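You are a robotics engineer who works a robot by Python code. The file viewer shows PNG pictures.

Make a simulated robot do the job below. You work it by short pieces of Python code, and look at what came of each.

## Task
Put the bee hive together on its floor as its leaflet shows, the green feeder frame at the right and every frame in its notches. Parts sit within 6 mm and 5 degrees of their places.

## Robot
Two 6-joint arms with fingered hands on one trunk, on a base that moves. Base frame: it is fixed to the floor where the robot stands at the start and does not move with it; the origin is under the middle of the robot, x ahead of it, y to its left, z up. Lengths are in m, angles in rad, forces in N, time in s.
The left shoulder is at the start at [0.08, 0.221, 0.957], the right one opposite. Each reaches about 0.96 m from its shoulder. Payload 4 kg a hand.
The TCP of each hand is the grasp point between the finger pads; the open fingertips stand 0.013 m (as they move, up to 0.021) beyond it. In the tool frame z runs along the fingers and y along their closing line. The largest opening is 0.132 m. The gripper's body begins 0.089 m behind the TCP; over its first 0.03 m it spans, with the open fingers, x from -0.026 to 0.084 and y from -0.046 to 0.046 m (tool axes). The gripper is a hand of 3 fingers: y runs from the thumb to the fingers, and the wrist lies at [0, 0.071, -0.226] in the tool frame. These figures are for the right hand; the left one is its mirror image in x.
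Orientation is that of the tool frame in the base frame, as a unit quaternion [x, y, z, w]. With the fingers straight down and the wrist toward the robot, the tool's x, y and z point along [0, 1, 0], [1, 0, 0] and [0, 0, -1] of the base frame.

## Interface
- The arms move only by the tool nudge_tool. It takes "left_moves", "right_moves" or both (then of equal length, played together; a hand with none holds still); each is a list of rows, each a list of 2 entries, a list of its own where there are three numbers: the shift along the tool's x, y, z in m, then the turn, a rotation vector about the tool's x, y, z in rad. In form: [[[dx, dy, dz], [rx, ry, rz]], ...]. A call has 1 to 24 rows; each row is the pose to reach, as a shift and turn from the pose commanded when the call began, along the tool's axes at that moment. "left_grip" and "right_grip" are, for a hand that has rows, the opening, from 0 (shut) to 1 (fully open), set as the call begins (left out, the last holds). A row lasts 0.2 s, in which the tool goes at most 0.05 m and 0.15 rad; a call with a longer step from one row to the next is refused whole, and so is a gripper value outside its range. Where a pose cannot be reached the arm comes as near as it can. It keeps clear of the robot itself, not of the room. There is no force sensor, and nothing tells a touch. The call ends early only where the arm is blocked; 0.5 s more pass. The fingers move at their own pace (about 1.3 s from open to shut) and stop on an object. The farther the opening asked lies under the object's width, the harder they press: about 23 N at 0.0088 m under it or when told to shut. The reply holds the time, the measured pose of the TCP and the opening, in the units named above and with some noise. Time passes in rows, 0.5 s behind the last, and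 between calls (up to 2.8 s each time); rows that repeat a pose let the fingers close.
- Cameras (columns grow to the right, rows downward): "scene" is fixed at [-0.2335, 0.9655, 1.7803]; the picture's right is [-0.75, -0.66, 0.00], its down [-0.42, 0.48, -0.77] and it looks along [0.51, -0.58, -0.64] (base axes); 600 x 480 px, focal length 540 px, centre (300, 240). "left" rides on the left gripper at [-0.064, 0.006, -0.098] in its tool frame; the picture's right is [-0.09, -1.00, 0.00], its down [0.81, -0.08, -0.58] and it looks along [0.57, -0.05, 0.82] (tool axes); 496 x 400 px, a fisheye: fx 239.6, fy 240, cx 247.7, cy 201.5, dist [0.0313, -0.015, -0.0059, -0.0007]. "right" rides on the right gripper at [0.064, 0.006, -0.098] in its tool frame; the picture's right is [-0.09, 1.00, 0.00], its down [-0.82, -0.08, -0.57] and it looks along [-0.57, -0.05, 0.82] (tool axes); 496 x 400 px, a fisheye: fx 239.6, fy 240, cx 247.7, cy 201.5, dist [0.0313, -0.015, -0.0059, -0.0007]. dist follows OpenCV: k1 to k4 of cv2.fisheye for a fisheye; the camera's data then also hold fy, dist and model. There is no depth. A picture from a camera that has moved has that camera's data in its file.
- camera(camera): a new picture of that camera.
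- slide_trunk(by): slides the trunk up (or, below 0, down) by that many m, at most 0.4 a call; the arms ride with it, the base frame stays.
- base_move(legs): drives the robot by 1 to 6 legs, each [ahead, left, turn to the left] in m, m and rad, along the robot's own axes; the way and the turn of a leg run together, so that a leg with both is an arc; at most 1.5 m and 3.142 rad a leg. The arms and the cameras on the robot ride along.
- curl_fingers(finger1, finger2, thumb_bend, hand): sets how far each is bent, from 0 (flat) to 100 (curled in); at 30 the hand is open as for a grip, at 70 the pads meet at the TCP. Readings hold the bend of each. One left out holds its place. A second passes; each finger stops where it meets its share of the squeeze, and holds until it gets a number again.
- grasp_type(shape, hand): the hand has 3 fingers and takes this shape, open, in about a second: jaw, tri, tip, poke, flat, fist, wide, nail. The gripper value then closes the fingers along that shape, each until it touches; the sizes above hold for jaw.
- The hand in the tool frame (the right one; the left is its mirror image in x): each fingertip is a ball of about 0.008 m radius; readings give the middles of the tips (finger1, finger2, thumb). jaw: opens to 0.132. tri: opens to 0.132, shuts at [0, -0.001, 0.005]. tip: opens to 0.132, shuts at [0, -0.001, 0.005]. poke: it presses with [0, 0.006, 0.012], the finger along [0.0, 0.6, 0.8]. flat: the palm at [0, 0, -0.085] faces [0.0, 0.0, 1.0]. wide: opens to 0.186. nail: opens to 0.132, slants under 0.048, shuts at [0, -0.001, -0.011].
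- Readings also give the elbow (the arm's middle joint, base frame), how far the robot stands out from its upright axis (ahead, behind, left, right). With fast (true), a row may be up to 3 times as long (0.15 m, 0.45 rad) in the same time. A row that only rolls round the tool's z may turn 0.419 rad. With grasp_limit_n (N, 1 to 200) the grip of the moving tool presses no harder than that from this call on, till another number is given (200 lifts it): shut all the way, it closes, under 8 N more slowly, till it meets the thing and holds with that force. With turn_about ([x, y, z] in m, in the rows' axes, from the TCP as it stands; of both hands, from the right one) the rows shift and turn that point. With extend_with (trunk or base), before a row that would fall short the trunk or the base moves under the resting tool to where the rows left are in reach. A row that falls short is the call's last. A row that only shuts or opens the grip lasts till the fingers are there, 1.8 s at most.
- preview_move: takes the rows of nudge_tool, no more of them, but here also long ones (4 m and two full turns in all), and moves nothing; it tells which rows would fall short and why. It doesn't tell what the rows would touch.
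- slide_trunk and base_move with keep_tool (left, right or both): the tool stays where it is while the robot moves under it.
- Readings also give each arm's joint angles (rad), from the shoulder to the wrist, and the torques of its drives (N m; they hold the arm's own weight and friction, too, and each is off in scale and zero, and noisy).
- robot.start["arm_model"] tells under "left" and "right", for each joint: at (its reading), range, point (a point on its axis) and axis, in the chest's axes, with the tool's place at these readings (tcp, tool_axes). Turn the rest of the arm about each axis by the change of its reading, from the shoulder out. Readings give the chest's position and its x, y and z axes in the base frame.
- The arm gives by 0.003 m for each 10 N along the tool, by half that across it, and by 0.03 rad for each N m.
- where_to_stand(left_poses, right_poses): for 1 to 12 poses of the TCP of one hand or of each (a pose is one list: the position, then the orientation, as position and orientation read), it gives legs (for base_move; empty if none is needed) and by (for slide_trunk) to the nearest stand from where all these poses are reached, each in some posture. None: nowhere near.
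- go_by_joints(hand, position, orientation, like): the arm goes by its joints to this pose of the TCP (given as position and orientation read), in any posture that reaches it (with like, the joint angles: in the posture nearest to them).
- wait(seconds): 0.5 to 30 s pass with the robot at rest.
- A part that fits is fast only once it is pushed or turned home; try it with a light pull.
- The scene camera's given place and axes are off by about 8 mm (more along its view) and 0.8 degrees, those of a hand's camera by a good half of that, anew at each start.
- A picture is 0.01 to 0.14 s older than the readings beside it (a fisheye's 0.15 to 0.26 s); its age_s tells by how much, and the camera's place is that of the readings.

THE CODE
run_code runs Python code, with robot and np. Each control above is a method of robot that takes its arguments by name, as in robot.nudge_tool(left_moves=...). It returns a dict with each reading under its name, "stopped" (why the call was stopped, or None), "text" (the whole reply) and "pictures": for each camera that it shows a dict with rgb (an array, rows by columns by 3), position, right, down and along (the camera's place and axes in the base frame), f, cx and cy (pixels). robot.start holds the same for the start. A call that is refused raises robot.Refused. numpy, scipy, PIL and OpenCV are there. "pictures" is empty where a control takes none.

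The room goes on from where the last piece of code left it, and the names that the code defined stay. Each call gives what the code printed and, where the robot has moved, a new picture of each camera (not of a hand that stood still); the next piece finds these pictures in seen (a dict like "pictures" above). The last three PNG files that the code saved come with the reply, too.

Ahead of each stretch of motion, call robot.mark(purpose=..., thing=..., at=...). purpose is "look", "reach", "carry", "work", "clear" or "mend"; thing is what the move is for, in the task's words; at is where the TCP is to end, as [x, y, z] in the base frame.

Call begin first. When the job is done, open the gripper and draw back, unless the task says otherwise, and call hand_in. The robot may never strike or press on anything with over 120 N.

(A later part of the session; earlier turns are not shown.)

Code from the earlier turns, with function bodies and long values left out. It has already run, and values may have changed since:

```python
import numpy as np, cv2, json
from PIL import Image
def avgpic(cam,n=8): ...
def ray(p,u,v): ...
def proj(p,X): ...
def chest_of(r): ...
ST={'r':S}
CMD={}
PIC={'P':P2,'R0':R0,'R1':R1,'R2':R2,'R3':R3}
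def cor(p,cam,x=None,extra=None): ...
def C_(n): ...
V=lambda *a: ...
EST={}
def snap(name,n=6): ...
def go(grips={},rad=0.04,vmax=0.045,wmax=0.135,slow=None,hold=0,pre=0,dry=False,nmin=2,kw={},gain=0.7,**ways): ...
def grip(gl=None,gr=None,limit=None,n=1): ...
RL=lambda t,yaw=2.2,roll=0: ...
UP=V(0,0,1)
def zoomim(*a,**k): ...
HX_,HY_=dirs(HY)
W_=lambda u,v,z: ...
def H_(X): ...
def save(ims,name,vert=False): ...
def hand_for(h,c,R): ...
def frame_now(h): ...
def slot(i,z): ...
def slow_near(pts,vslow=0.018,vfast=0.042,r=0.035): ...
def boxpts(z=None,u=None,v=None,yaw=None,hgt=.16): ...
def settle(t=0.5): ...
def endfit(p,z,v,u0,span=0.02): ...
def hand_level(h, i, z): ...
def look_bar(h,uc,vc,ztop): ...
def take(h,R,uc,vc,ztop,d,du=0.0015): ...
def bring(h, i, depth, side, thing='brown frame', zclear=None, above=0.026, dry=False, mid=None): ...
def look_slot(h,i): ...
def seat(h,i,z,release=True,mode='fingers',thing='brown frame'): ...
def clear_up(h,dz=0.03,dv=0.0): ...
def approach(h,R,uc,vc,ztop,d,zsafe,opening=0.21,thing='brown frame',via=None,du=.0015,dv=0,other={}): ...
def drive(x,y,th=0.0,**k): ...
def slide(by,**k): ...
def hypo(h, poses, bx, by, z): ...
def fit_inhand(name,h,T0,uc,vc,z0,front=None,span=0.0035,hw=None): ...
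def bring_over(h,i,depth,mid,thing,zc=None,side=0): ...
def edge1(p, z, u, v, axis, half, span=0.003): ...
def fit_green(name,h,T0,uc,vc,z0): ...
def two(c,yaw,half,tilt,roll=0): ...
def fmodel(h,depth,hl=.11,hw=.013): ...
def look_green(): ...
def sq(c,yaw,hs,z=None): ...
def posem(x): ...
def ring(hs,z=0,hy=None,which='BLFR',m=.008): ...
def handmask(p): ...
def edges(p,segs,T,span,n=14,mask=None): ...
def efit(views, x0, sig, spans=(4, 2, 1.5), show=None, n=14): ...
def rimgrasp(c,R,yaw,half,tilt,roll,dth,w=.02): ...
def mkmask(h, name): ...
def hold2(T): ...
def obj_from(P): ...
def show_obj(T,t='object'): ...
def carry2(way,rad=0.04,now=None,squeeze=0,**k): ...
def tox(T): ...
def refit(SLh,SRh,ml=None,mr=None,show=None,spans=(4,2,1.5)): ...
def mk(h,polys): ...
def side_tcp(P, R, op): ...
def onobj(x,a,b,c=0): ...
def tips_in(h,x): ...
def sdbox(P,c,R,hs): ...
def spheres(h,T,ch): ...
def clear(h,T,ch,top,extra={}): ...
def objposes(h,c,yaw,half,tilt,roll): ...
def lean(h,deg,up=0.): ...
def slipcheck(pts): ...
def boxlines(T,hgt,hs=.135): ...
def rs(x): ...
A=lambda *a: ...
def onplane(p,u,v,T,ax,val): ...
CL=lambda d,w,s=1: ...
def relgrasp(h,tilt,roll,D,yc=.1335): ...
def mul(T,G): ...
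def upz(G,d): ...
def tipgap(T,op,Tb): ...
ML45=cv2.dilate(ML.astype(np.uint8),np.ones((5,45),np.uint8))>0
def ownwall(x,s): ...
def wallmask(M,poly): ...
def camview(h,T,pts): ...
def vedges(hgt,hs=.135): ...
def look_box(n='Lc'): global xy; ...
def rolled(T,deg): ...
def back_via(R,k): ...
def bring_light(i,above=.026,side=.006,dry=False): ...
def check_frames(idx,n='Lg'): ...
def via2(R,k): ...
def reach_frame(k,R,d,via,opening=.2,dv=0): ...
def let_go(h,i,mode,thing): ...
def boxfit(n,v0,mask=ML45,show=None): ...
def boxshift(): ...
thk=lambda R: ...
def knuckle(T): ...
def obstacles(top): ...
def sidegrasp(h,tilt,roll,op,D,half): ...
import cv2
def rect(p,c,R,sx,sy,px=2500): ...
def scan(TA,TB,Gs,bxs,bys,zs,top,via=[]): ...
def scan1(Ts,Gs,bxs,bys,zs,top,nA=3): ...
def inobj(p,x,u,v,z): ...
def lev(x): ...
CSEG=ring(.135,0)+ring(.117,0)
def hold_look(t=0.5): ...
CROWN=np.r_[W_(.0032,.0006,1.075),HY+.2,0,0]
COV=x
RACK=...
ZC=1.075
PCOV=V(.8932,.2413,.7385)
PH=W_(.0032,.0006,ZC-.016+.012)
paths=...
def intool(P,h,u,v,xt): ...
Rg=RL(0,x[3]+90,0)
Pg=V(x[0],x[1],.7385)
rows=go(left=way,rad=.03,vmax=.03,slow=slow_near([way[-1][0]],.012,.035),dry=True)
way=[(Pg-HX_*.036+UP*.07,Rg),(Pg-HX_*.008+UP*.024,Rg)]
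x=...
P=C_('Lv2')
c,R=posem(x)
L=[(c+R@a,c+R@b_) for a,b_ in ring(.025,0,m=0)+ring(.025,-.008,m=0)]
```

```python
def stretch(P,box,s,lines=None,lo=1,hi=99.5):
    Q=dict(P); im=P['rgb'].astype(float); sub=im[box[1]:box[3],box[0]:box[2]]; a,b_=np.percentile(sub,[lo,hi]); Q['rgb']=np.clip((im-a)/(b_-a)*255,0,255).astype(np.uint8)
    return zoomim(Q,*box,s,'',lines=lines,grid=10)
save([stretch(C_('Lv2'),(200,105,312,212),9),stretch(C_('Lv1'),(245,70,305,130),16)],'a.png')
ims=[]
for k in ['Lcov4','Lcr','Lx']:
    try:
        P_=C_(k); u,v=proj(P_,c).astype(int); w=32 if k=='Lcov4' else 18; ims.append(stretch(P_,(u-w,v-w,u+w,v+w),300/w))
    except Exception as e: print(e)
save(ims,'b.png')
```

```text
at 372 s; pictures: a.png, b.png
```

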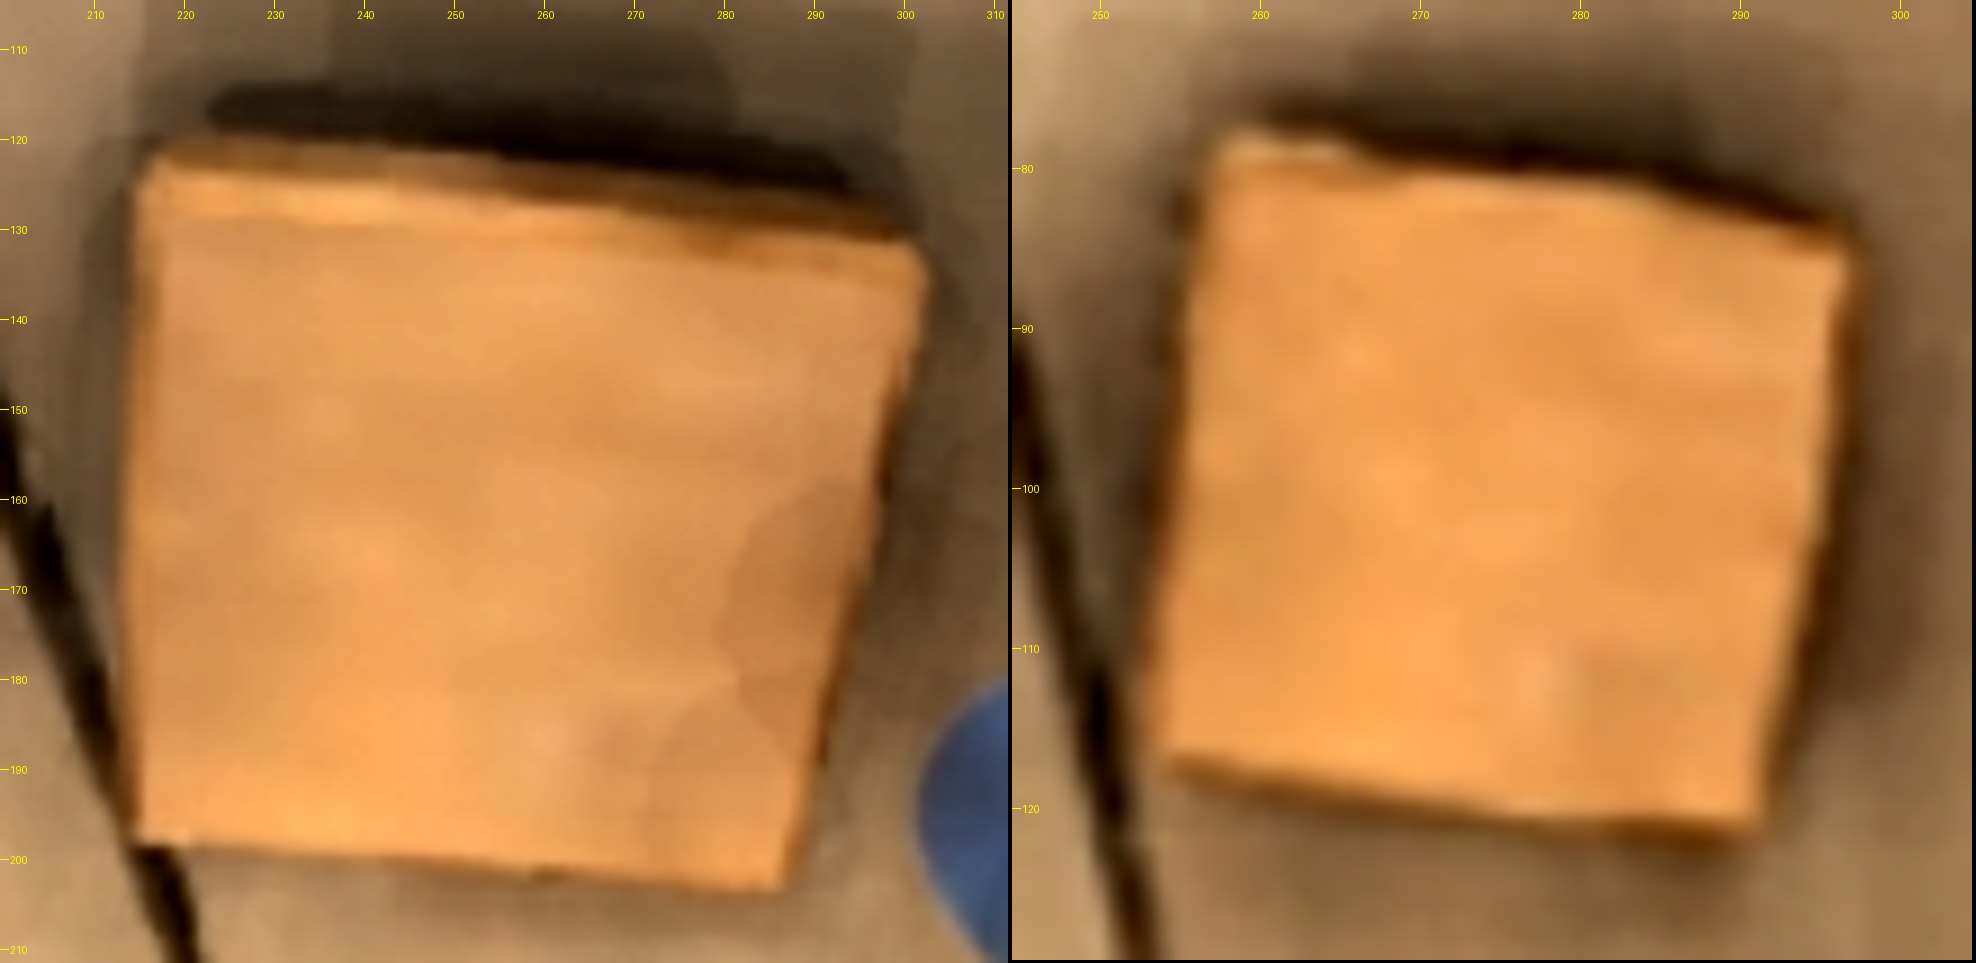

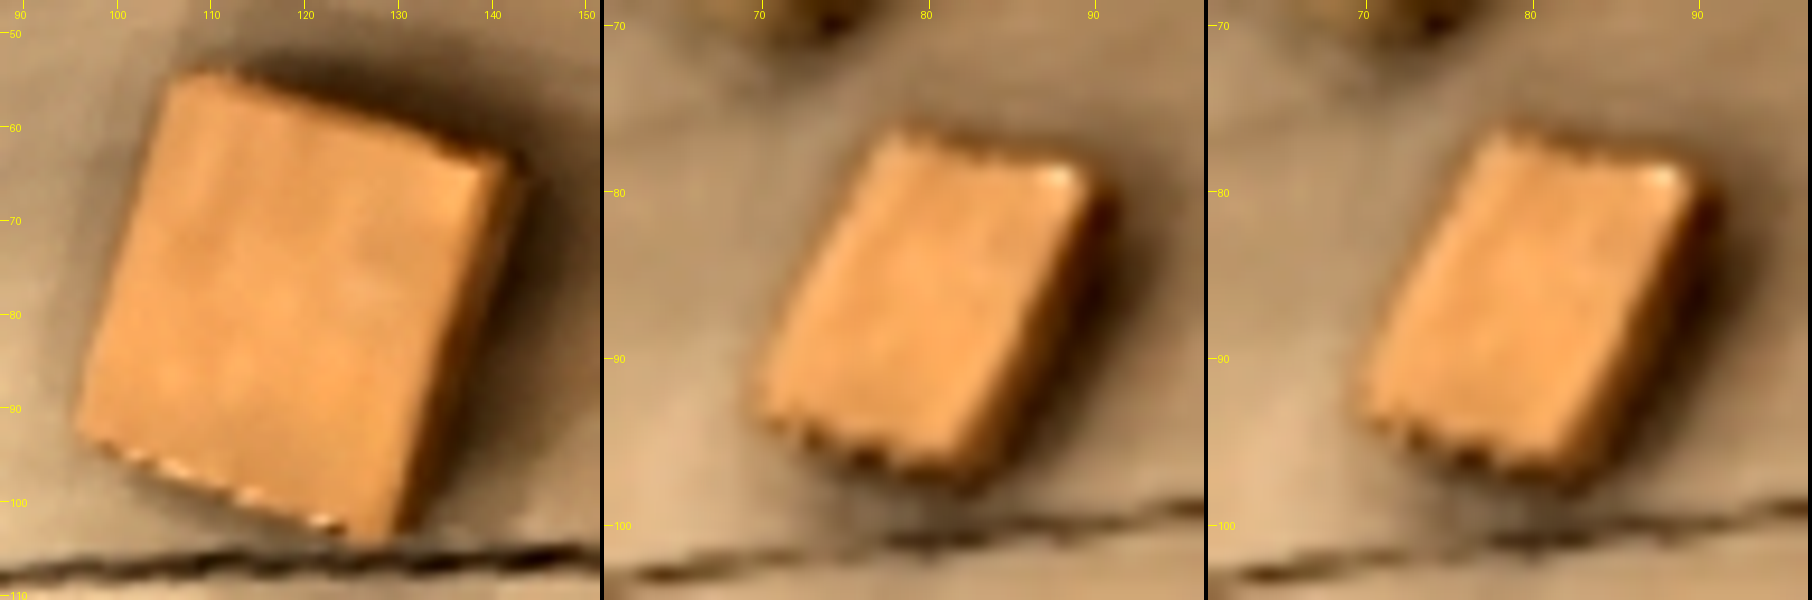

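```python
COV=x; Rg=RL(0,x[3]+90,0); Pg=V(x[0],x[1],.7382)-Rg@V(0,-.0007,0)
robot.mark(purpose='reach',thing='cover for the crown board hole',at=[float(v) for v in Pg.round(3)])
go(left=[(Pg+UP*.013,Rg),(Pg,Rg)],rad=.006,vmax=.009)
snap('Lv3',8); x3=efit([(C_('Lv3'),ring(.025,0,m=.004))],x,[.05,.05,.003,20,.3,.3],spans=(6,3,2,1.5),n=10); print(tips_in('left',x3))
P=C_('Lv3'); c,R=posem(x3); L=[(c+R@a,c+R@b_) for a,b_ in ring(.025,0,m=0)+ring(.025,-.010,which='L',m=0)]
save([zoomim(P,130,100,360,270,6,'',lines=L,grid=20,gain=1.5)],'a.png')
```

```text
t 373.2 rows 4 stopped None chest z 1.3894
   left [0.8913 0.2412 0.737 ] err mm [-0.5 -0.1 -1.2] deg [-0.03 -0.36 -0.03] w 0.0655 q [ 0.48  0.42  0.    0.97  0.6  -0.95  2.1 ]
   px res by edge [(0, 6, -0.04), (1, 10, 0.0), (2, 6, -0.13), (3, 10, -0.03)]
 pose [0.8924 0.2396 0.7329] hive [252.8 505.1 732.9] yaw-HY -19.17 roll 0.01 pitch 0.03
[[-42.4, 13.0, -0.8], [-42.4, -10.4, -1.0], [40.8, 0.6, -0.3]]
at 373 s; pictures: scene, left, a.png
```

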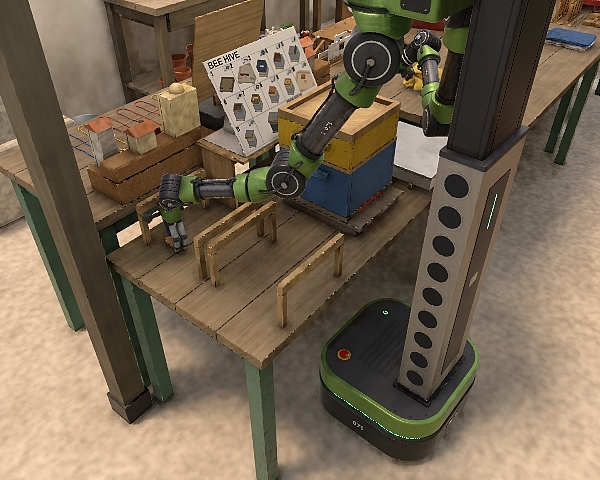

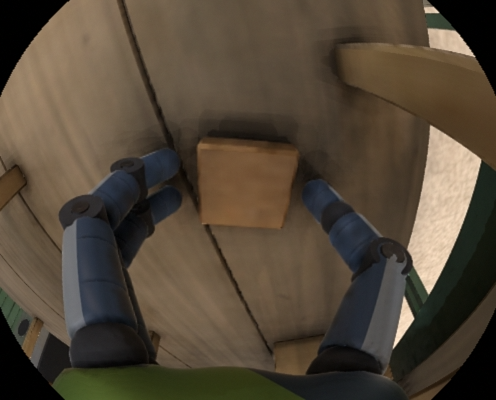

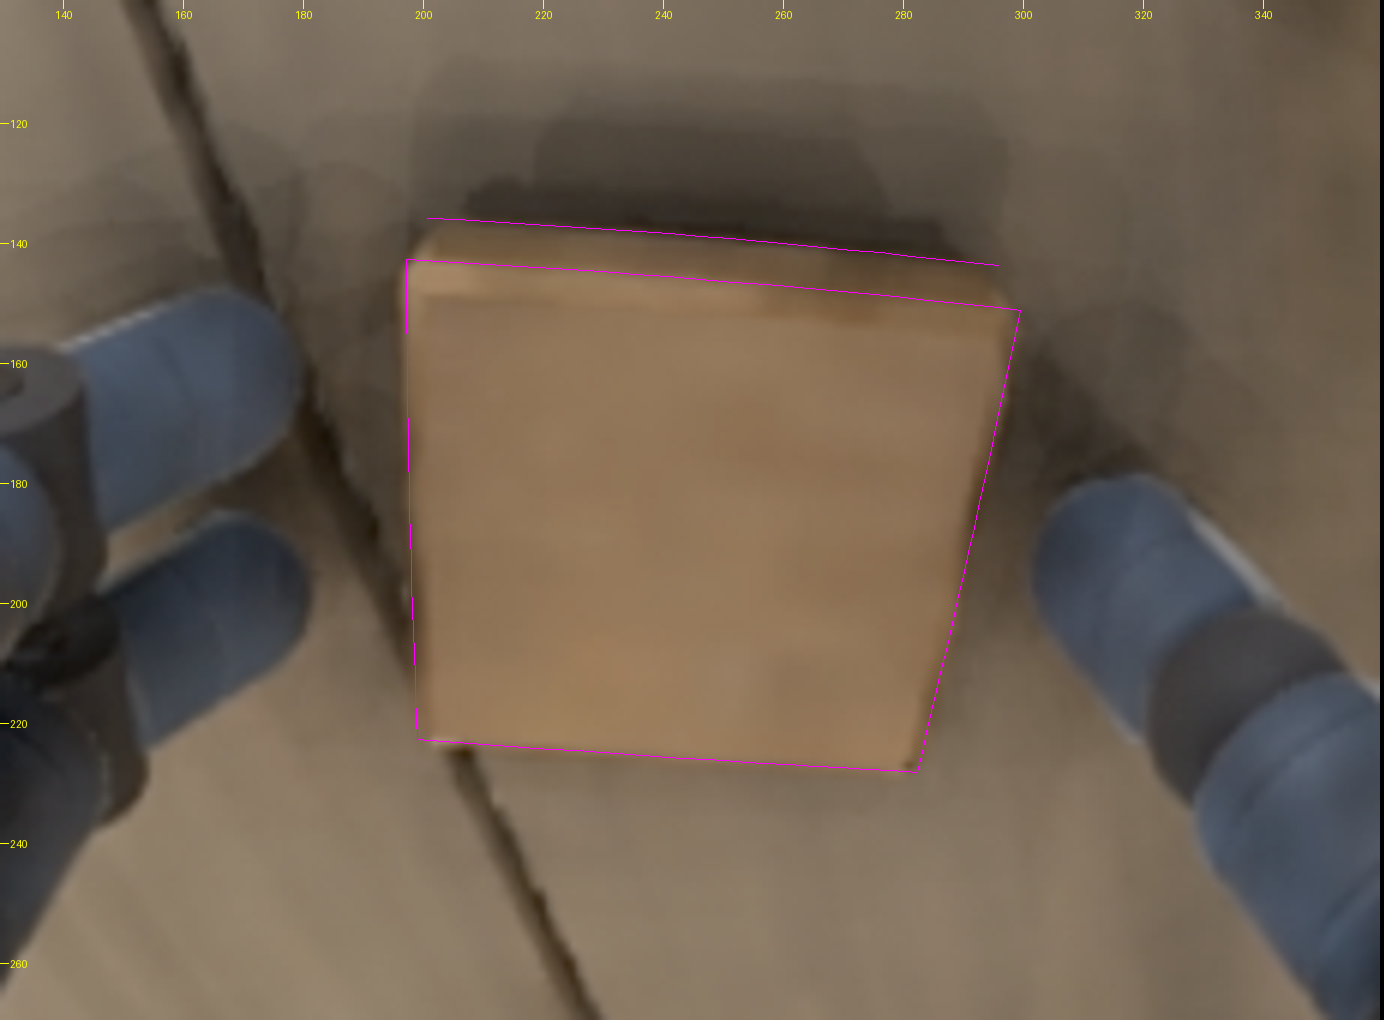

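```python
grip(gl=0,limit=10)
print(ST['r']['left_width'])
snap('Lv4',8); x4=efit([(C_('Lv4'),ring(.025,0,m=.004,which='LR')+ring(.025,0,m=.004,which='BF'))],x3,[.05,.05,.005,20,.5,.5],spans=(4,2,1.5),n=10); print(tips_in('left',x4))
robot.mark(purpose='carry',thing='cover for the crown board hole',at=[float(v) for v in PH.round(3)])
p0,R0c=CMD['left']
go(left=[(p0+UP*.018,R0c),(p0+UP*.06-HX_*.036,R0c)],rad=.012,slow=slow_near([p0],.008,.025),gain=.7)
snap('Lv5',8); print(ST['r']['left_width'],ST['r']['left_fingertips'])
save([zoomim(C_(k),130,100,360,270,4.2,'',grid=20,gain=1.5) for k in ('Lv4','Lv5')],'a.png')
```

```text
t 374.7 left [0.8914 0.2412 0.7369] w 0.0463 [[-0.0119, 0.0309, 0.0055], [0.0122, 0.031, 0.0053], [-0.0001, -0.0311, 0.0043]] [-2.77, 25.99, -0.11, 8.05, 0.7, -0.1, -0.35]
0.0463
   px res by edge [(0, 10, -0.02), (2, 7, 0.02), (3, 6, -0.08)]
 pose [0.8926 0.2423 0.7347] hive [253.  507.8 734.7] yaw-HY -19.44 roll 0.01 pitch 0.04
[[-31.7, 10.4, -3.5], [-31.8, -13.7, -3.4], [30.3, -1.2, -1.9]]
t 376.4 rows 6 stopped None chest z 1.3894
   left [0.8576 0.2419 0.7982] err mm [2.2 1.9 0.9] deg [ 0.06 -0.16  0.  ] w 0.0463 q [ 0.52  0.29  0.    1.34  0.55 -1.16  2.22]
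0.0463 [[-0.0119, 0.0309, 0.0055], [0.0122, 0.031, 0.0053], [-0.0001, -0.0311, 0.0043]]
at 376 s; pictures: scene, left, a.png
```

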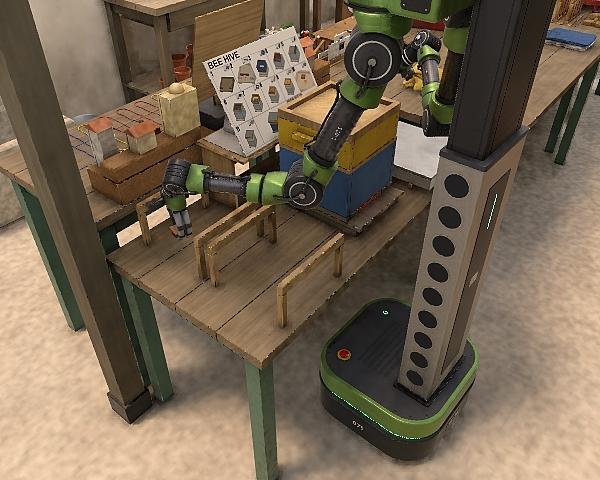

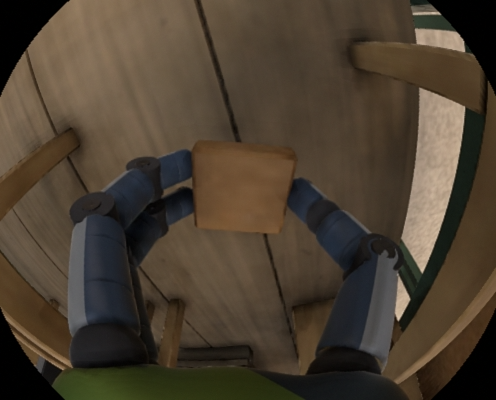

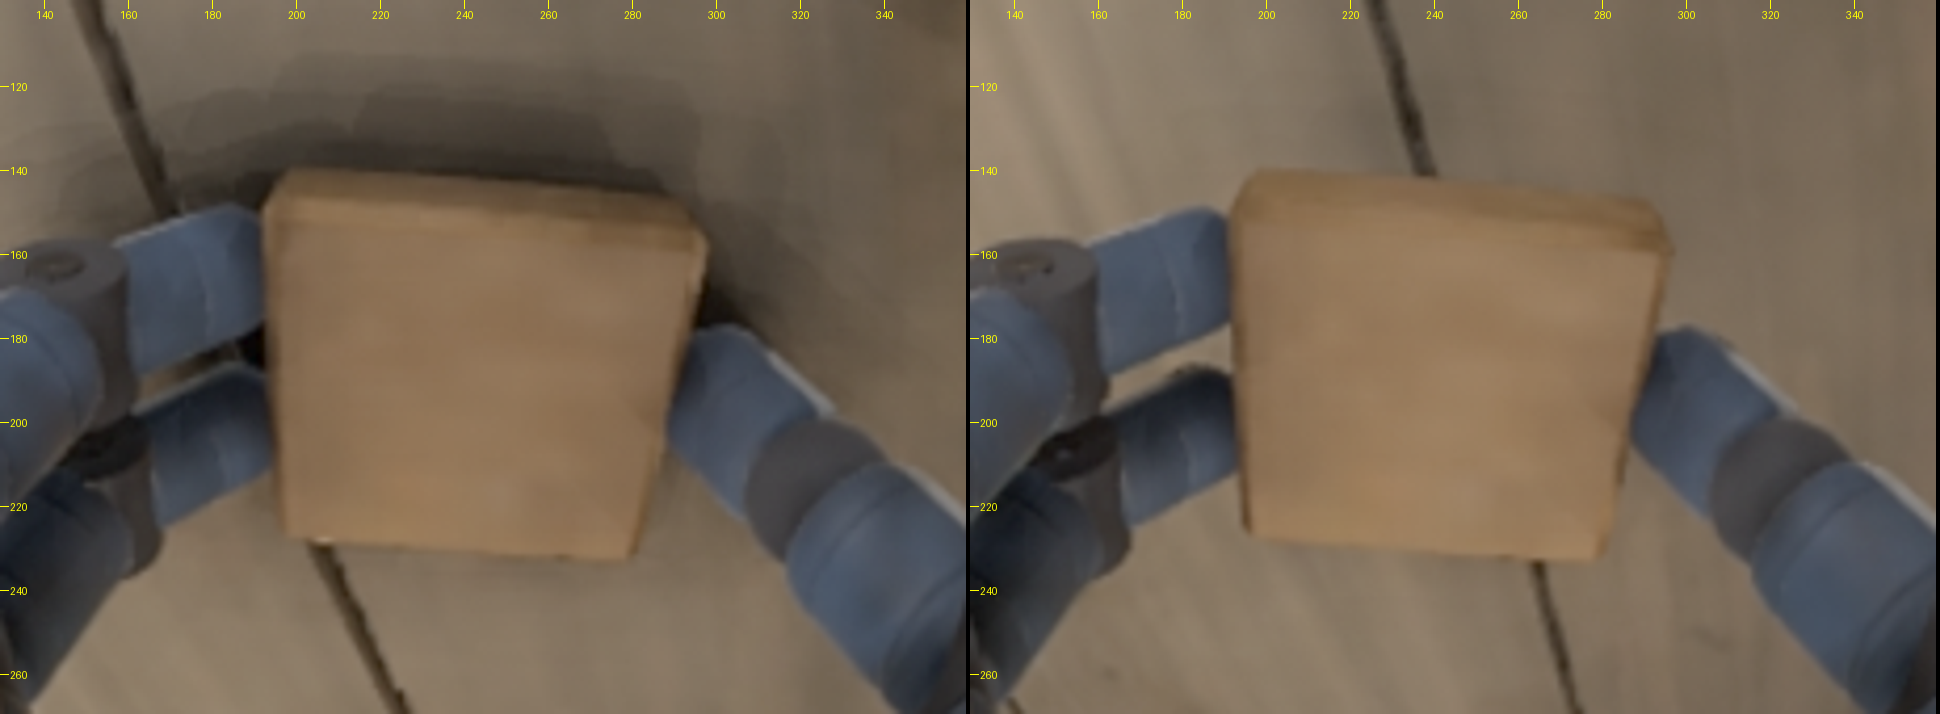

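```python
def prof(P,A_,B_,nrm,offs,n=25):
    # mean colour profile across the segment, offsets in m along nrm
    out=[]
    for o in offs:
        uv=proj(P,np.linspace(A_,B_,n)+nrm*o).astype(np.float32); out.append(cv2.remap(P['rgb'].astype(np.float32),uv[None,:,0],uv[None,:,1],cv2.INTER_CUBIC)[0].mean(0))
    return np.array(out)
offs=np.arange(-.007,.0071,.0005)
for k,xx in (('Lv1',x),('Lv2',x),('Lv4',x)):
    c,R=posem(np.r_[xx[0],xx[1],.7355,xx[3],0,0]); P=C_(k); print(k,P['position'])
    for nm,(a,b_),nr in zip('BLFR',ring(.025,0,m=.004),(V(1,0,0),V(0,1,0),V(-1,0,0),V(0,-1,0))):
        if k=='Lv4' and nm in 'BF': a=V(a[0],-.019,0); b_=V(a[0],-.023,0)
        pr=prof(P,c+R@a,c+R@b_,R@nr,offs); ch_=(pr[:,0]-pr[:,2])/pr.sum(1); g=-np.gradient(ch_); i=int(np.argmax(g[2:-2]))+2; w=np.clip(g[i-2:i+3],0,None)
        lum=pr.sum(1); print('  ',nm,'chroma edge %.2f mm'%((offs[i-2:i+3]*w).sum()/w.sum()*1000),'lum',lum.round().astype(int).tolist())
```

```text
Lv1 [0.8708 0.3052 1.035 ]
   B chroma edge 2.52 mm lum [243, 244, 244, 245, 245, 245, 246, 247, 247, 246, 241, 231, 214, 194, 172, 151, 133, 122, 118, 120, 126, 132, 139, 145, 149, 152, 154, 155, 155]
   L chroma edge 3.19 mm lum [247, 247, 246, 246, 246, 246, 245, 245, 243, 240, 236, 231, 225, 216, 199, 174, 143, 116, 97, 87, 87, 93, 102, 110, 117, 122, 128, 133, 138]
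   F chroma edge 1.58 mm lum [239, 239, 238, 238, 239, 239, 238, 237, 234, 228, 220, 208, 193, 175, 157, 141, 130, 123, 120, 120, 122, 125, 130, 135, 137, 139, 140, 142, 144]
   R chroma edge 1.53 mm lum [250, 251, 252, 252, 253, 254, 254, 254, 253, 246, 235, 218, 199, 179, 161, 149, 145, 147, 152, 159, 164, 169, 173, 176, 178, 180, 180, 181, 181]
Lv2 [0.9016 0.306  0.8664]
   B chroma edge 1.13 mm lum [223, 221, 220, 220, 219, 218, 216, 215, 213, 212, 212, 208, 193, 170, 149, 133, 128, 129, 132, 135, 136, 137, 139, 140, 142, 145, 148, 149, 149]
   L chroma edge 3.34 mm lum [240, 240, 238, 237, 236, 235, 234, 231, 229, 228, 227, 226, 215, 185, 150, 134, 132, 130, 113, 81, 63, 64, 69, 73, 76, 86, 98, 106, 113]
   F chroma edge 0.83 mm lum [233, 232, 232, 231, 231, 230, 230, 229, 228, 226, 218, 204, 192, 178, 158, 139, 127, 123, 124, 126, 127, 131, 136, 140, 141, 144, 151, 155, 156]
   R chroma edge 2.12 mm lum [247, 247, 248, 249, 250, 250, 251, 253, 253, 254, 256, 256, 256, 254, 245, 226, 204, 186, 179, 180, 183, 186, 188, 189, 191, 194, 198, 201, 204]
Lv4 [0.9074 0.3062 0.8405]
   B chroma edge -0.16 mm lum [237, 238, 237, 235, 232, 231, 230, 228, 226, 222, 208, 179, 154, 154, 166, 176, 182, 185, 186, 189, 190, 189, 187, 188, 190, 192, 194, 194, 194]
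   L chroma edge 2.45 mm lum [223, 222, 219, 215, 212, 212, 209, 208, 203, 186, 160, 140, 136, 132, 125, 120, 112, 84, 55, 55, 63, 66, 67, 70, 79, 88, 93, 97, 103]
   F chroma edge 1.49 mm lum [235, 233, 232, 231, 230, 228, 227, 227, 226, 226, 229, 231, 227, 212, 184, 159, 147, 148, 155, 159, 158, 159, 161, 168, 175, 181, 184, 184, 181]
   R chroma edge 4.06 mm lum [239, 240, 240, 241, 242, 242, 243, 244, 245, 245, 246, 248, 249, 250, 250, 251, 252, 253, 248, 236, 214, 196, 190, 191, 195, 198, 199, 199, 199]
at 376 s; pictures: none, as the robot has not moved
```

```python
CIH=V(.0016,-.0003,.0012)   # centre of the cover (plane 2 mm under its top) in the tool frame
slide(1.577-ST['r']['chest position'][2])
Rp=RL(0,CROWN[3],0); ZPL=CROWN[2]-.016
seat=V(CROWN[0],CROWN[1],ZPL+.010)-Rp@CIH; print(seat,CMD['left'][0])
p0,R0c=CMD['left']
way=[(V(.80,.12,1.115),RL(0,50,0)),(seat+HY_*.06+UP*.05,RL(0,8,0)),(seat+UP*.022,Rp)]
rows=go(left=way,rad=.07,vmax=.042,slow=slow_near([way[-1][0]],.014,.042),dry=True)
for p_,R_ in rows['left']: print((H_(p_)*1000).round(),clear('left',(p_,R_),chest_of(ST['r']),ZC))
```

```text
chest [0.2895, -0.2023, 1.5755] stopped None []
[ 0.6614 -0.2726  1.0702] [0.8579 0.2408 0.9837]
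 check left min margin 0.31 at 8/18 lowest elbow [0.3708 0.0172 1.1991]
rows 18 every row is in reach
[213. 497. 995.] {'hive': 0.207, 'cleat': 0.24, 'leaflet': 0.209, 'shelf': 0.238, 'm': 0.79, 'q4': 1.4}
[ 203.  478. 1016.] {'hive': 0.199, 'cleat': 0.235, 'leaflet': 0.196, 'shelf': 0.237, 'm': 0.72, 'q4': 1.51}
[ 190.  453. 1043.] {'hive': 0.191, 'cleat': 0.23, 'leaflet': 0.182, 'shelf': 0.239, 'm': 0.61, 'q4': 1.64}
[ 177.  428. 1071.] {'hive': 0.185, 'cleat': 0.227, 'leaflet': 0.173, 'shelf': 0.245, 'm': 0.5, 'q4': 1.76}
[ 163.  400. 1094.] {'hive': 0.18, 'cleat': 0.223, 'leaflet': 0.167, 'shelf': 0.251, 'm': 0.41, 'q4': 1.87}
[ 147.  367. 1109.] {'hive': 0.175, 'cleat': 0.22, 'leaflet': 0.162, 'shelf': 0.252, 'm': 0.35, 'q4': 1.96}
[ 130.  332. 1116.] {'hive': 0.171, 'cleat': 0.215, 'leaflet': 0.159, 'shelf': 0.25, 'm': 0.32, 'q4': 2.04}
[ 114.  296. 1116.] {'hive': 0.168, 'cleat': 0.21, 'leaflet': 0.15, 'shelf': 0.247, 'm': 0.31, 'q4': 2.09}
[  97.  260. 1117.] {'hive': 0.156, 'cleat': 0.192, 'leaflet': 0.145, 'shelf': 0.249, 'm': 0.31, 'q4': 2.13}
[  80.  224. 1118.] {'hive': 0.136, 'cleat': 0.177, 'leaflet': 0.151, 'shelf': 0.253, 'm': 0.32, 'q4': 2.17}
[  64.  188. 1118.] {'hive': 0.122, 'cleat': 0.168, 'leaflet': 0.164, 'shelf': 0.256, 'm': 0.33, 'q4': 2.19}
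[  47.  153. 1119.] {'hive': 0.115, 'cleat': 0.166, 'leaflet': 0.177, 'shelf': 0.258, 'm': 0.34, 'q4': 2.2}
[  31.  117. 1119.] {'hive': 0.114, 'cleat': 0.166, 'leaflet': 0.19, 'shelf': 0.262, 'm': 0.35, 'q4': 2.2}
[  17.   80. 1117.] {'hive': 0.112, 'cleat': 0.164, 'leaflet': 0.2, 'shelf': 0.263, 'm': 0.38, 'q4': 2.18}
[   8.   45. 1109.] {'hive': 0.104, 'cleat': 0.156, 'leaflet': 0.202, 'shelf': 0.258, 'm': 0.41, 'q4': 2.13}
[   5.   20. 1101.] {'hive': 0.096, 'cleat': 0.148, 'leaflet': 0.2, 'shelf': 0.251, 'm': 0.44, 'q4': 2.07}
[   5.    7. 1095.] {'hive': 0.09, 'cleat': 0.142, 'leaflet': 0.197, 'shelf': 0.246, 'm': 0.46, 'q4': 2.03}
[   5.    1. 1092.] {'hive': 0.087, 'cleat': 0.139, 'leaflet': 0.196, 'shelf': 0.243, 'm': 0.47, 'q4': 2.01}
at 379 s; pictures: scene, right, left
```

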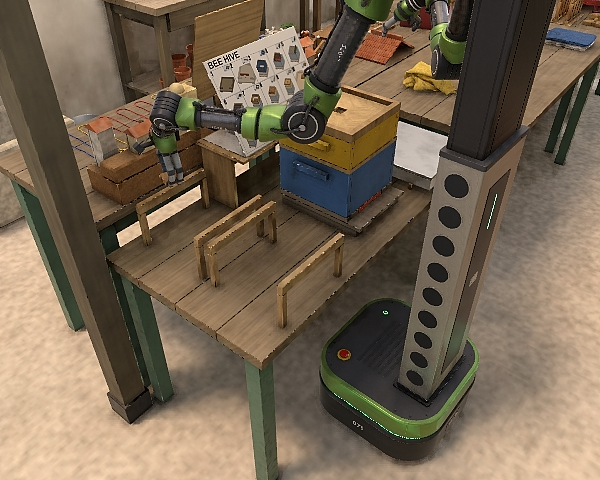

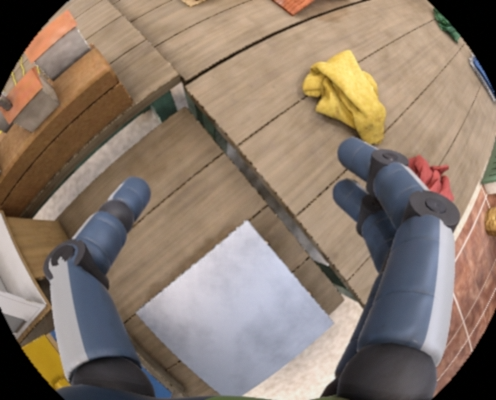

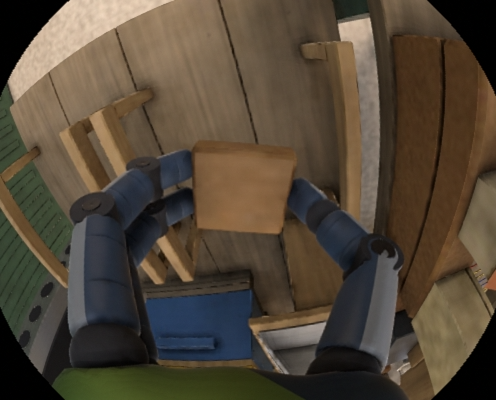

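```python
snap('Rroof0',10)
go(left=way,rad=.07,vmax=.042,slow=slow_near([way[-1][0]],.014,.042))
settle(); snap('Lv6',10); PIC['S381']=cor(avgpic('scene',20),'scene')
x6=efit([(C_('Lv6'),CSEG,ML45)],CROWN,[.02,.02,.02,5,2,2],spans=(5,3,2,1.5),show=1000)
P=C_('Lv6'); p,R=EST['left']; cc=p+R@CIH; c,Rc=posem(x6)
L=[(c+Rc@a,c+Rc@b_) for a,b_ in ring(.018,-.016,m=0)]+[(cc+Rc@a,cc+Rc@b_) for a,b_ in ring(.025,0,m=0)]
save([zoomim(P,160,80,340,260,5.4,'',lines=L,grid=20,gain=1.2),zoomim(PIC['S381'],312,80,366,125,17,'',lines=L,grid=10)],'b.png'); print(H_(cc)*1000)
```

```text
t 384.1 rows 18 stopped None chest z 1.5744
   left [ 0.6584 -0.2716  1.0948] err mm [-3.1  1.1  2.6] deg [-0.01  0.12 -0.12] w 0.046 q [-0.65  0.    0.    2.03  0.52 -1.55  2.38]
   px res by edge [(1, 6, -0.1), (2, 5, -0.2), (3, 8, 0.1), (4, 2, -0.0), (5, 7, 0.1), (6, 5, 0.1), (7, 8, -0.1)]
 pose [ 0.6603 -0.2733  1.075 ] hive [   3.7    0.2 1075. ] yaw-HY 0.02 roll -0.01 pitch -0.20
[   0.1789    1.8072 1093.5739]
at 385 s; pictures: scene, left, a.png, b.png
```

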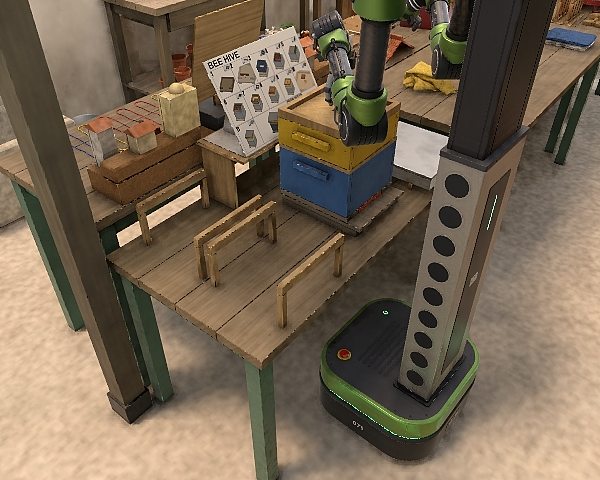

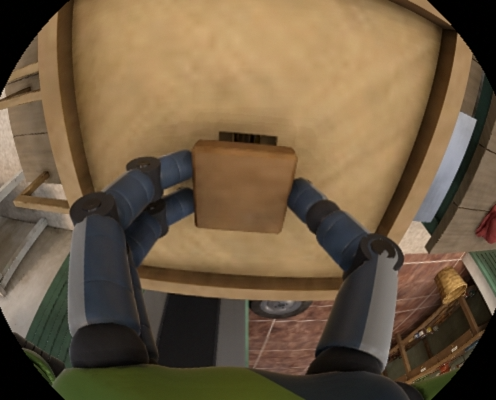

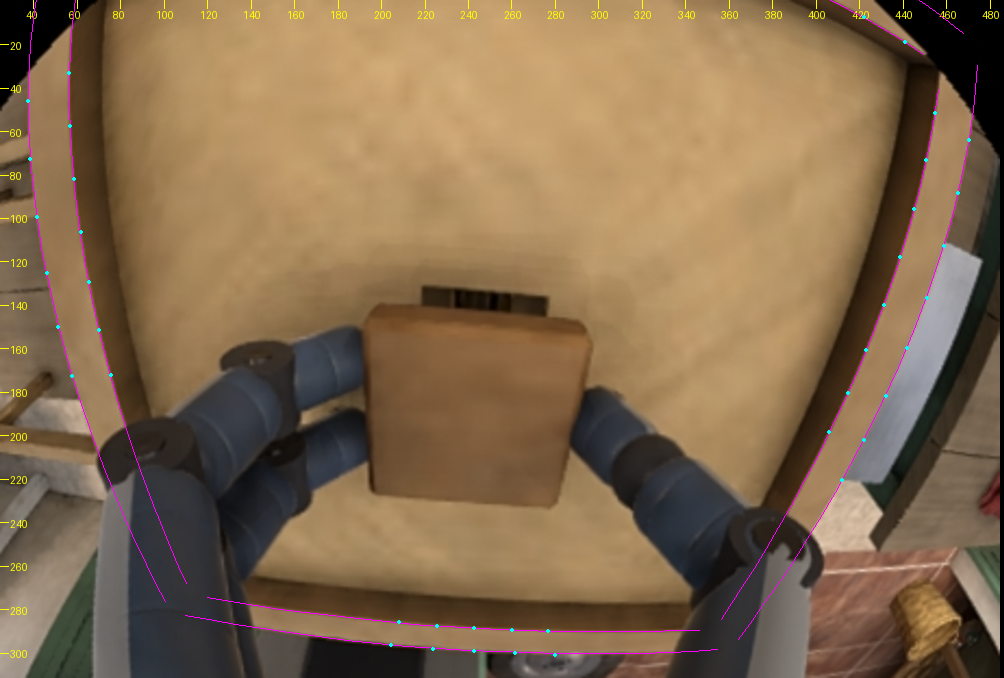

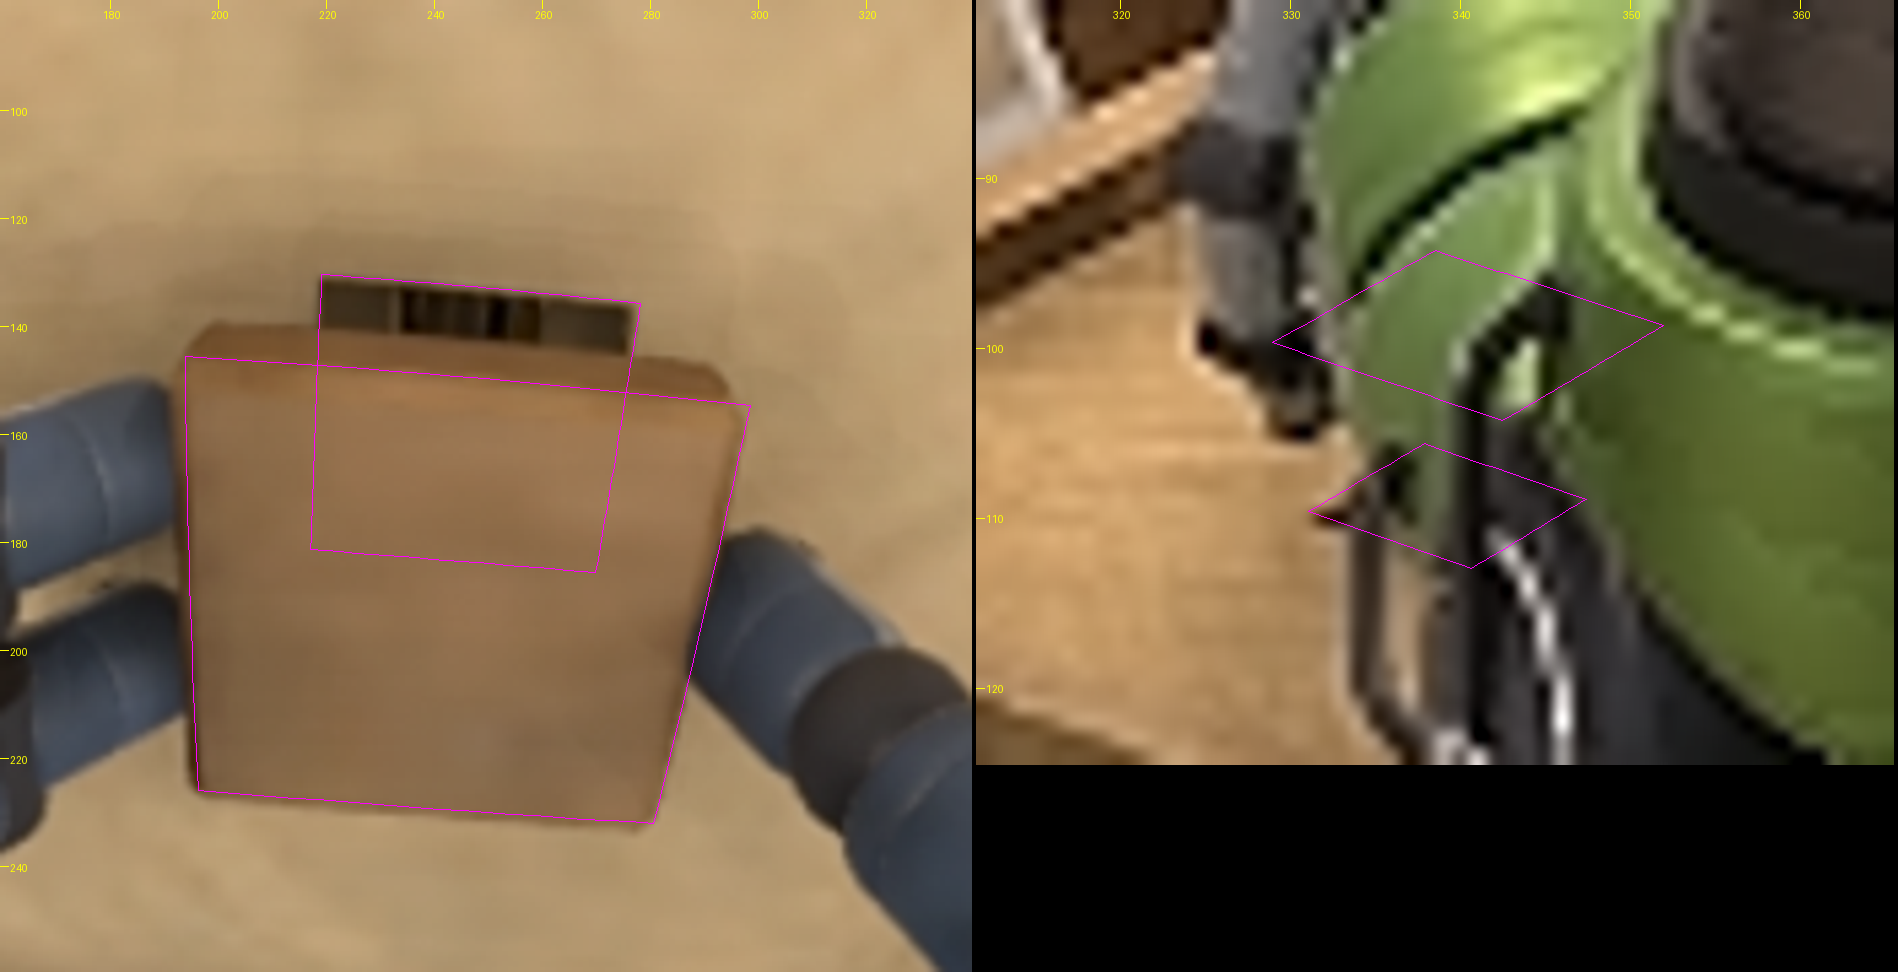

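```python
sg=[(V(.021,.025,0),V(.017,.025,0)),(V(-.018,.025,0),V(-.022,.025,0)),(V(.021,-.025,0),V(.008,-.025,0)),(V(-.014,-.025,0),V(-.021,-.025,0)),(V(-.025,.02,0),V(-.025,-.02,0))]
xc=efit([(P,sg)],np.r_[cc,CROWN[3],0,0],[.02,.02,.02,10,.2,.2],spans=(3,2,1.5),n=4,show=800); im=np.array(Image.open('a.png'))
sg=[(V(.018,.015,-.016),V(.018,-.015,-.016)),(V(.016,.018,-.016),V(.0135,.018,-.016)),(V(.016,-.018,-.016),V(.0135,-.018,-.016))]
xh=efit([(P,sg)],x6,[.02,.02,.0005,2,.2,.2],spans=(2,1.5),n=3,show=800); save([im,np.array(Image.open('a.png'))],'a.png')
print('cover in tool',(R.T@(xc[:3]-p)*1000).round(1),'cover-hole',(H_(xc[:3])-H_(xh[:3]))*1000,xc[3]-xh[3])
```

```text
px res by edge [(0, 4, -0.14), (1, 4, 0.0), (2, 4, 0.02), (3, 4, 0.03), (4, 4, 0.01)]
 pose [ 0.6579 -0.2713  1.0961] hive [   1.3    2.4 1096.1] yaw-HY 0.05 roll -0.00 pitch -0.00
   px res by edge [(0, 3, 0.06), (1, 3, 0.06), (2, 3, -0.04)]
 pose [ 0.6599 -0.273   1.0749] hive [   3.3    0.5 1074.9] yaw-HY 0.02 roll -0.01 pitch -0.20
cover in tool [ 0.5  0.3 -1.3] cover-hole [-1.9976  1.8576 21.1361] 0.02953029285629949
at 385 s; pictures: a.png
```

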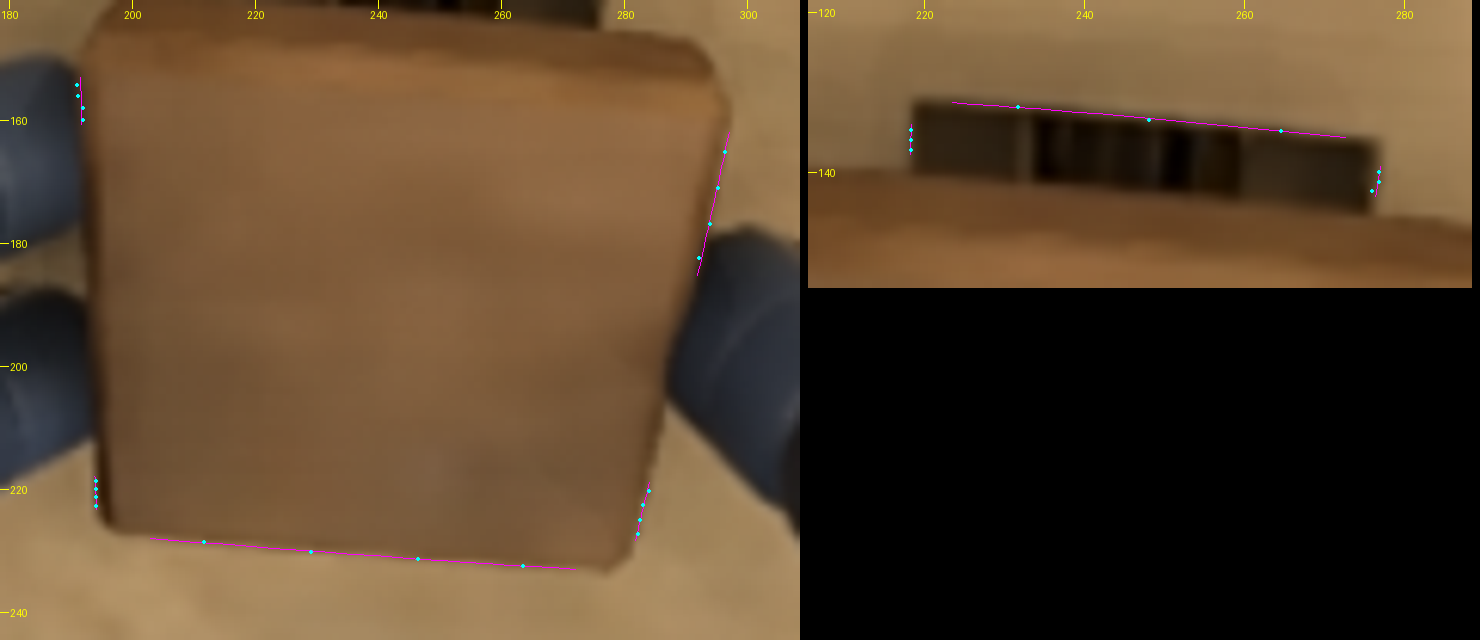

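```python
p,R=EST['left']; tg=p+HX_*.0024-HY_*.0018; tg[2]=xh[2]-.016+.0138; print(CMD['left'][0]-p)
robot.mark(purpose='carry',thing='cover for the crown board hole',at=[float(v) for v in tg.round(3)])
go(left=[(tg+UP*.010,R),(tg,R)],rad=.004,vmax=.005)
snap('Lv7',10); P=C_('Lv7')
x7=efit([(P,CSEG,ML45)],x6,[.02,.02,.02,5,2,2],spans=(5,3,2,1.5))
sg=[(V(.021,.025,0),V(.017,.025,0)),(V(-.018,.025,0),V(-.022,.025,0)),(V(.021,-.025,0),V(.008,-.025,0)),(V(-.014,-.025,0),V(-.021,-.025,0)),(V(-.025,.02,0),V(-.025,-.02,0))]
p,R=EST['left']; xc=efit([(P,sg)],np.r_[p+R@V(.0005,.0003,-.0013),CROWN[3],0,0],[.02,.02,.02,10,.2,.2],spans=(3,2,1.5),n=4)
print('cover in tool',(R.T@(xc[:3]-p)*1000).round(1),'cover-crown',(H_(xc[:3])-H_(x7[:3]))*1000,ST['r']['left_fingertips'],ST['r']['left_joint torques'])
save([zoomim(C_(k),150,90,340,260,5,'',grid=20,gain=1.2) for k in ('Lv6','Lv7')],'b.png')
```

```text
[ 0. -0.  0.]
t 386.4 rows 6 stopped None chest z 1.5744
   left [ 0.6608 -0.2727  1.0722] err mm [-0.   0.6 -0.6] deg [ 0.01 -0.03  0.04] w 0.046 q [-0.65 -0.    0.    1.98  0.53 -1.5   2.34]
   px res by edge [(1, 6, -0.09), (2, 5, -0.11), (3, 7, 0.25), (5, 6, 0.07), (6, 5, 0.01), (7, 8, -0.1)]
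 pose [ 0.6598 -0.2726  1.0735] hive [   3.2    1.  1073.5] yaw-HY 0.04 roll 0.08 pitch -0.22
   px res by edge [(0, 4, 0.14), (1, 4, -0.09), (2, 2, -0.68), (3, 4, 0.16), (4, 4, 0.04)]
 pose [ 0.6601 -0.2724  1.0734] hive [   3.5    1.1 1073.4] yaw-HY 0.14 roll -0.00 pitch 0.00
cover in tool [ 0.7  0.3 -1.2] cover-crown [ 0.3048  0.1203 -0.1045] [[-0.0119, 0.0309, 0.0055], [0.0122, 0.031, 0.0053], [-0.0001, -0.0311, 0.0043]] [-2.03, 14.42, 0.05, 7.85, 0.77, 0.02, -0.36]
at 386 s; pictures: scene, left, b.png
```

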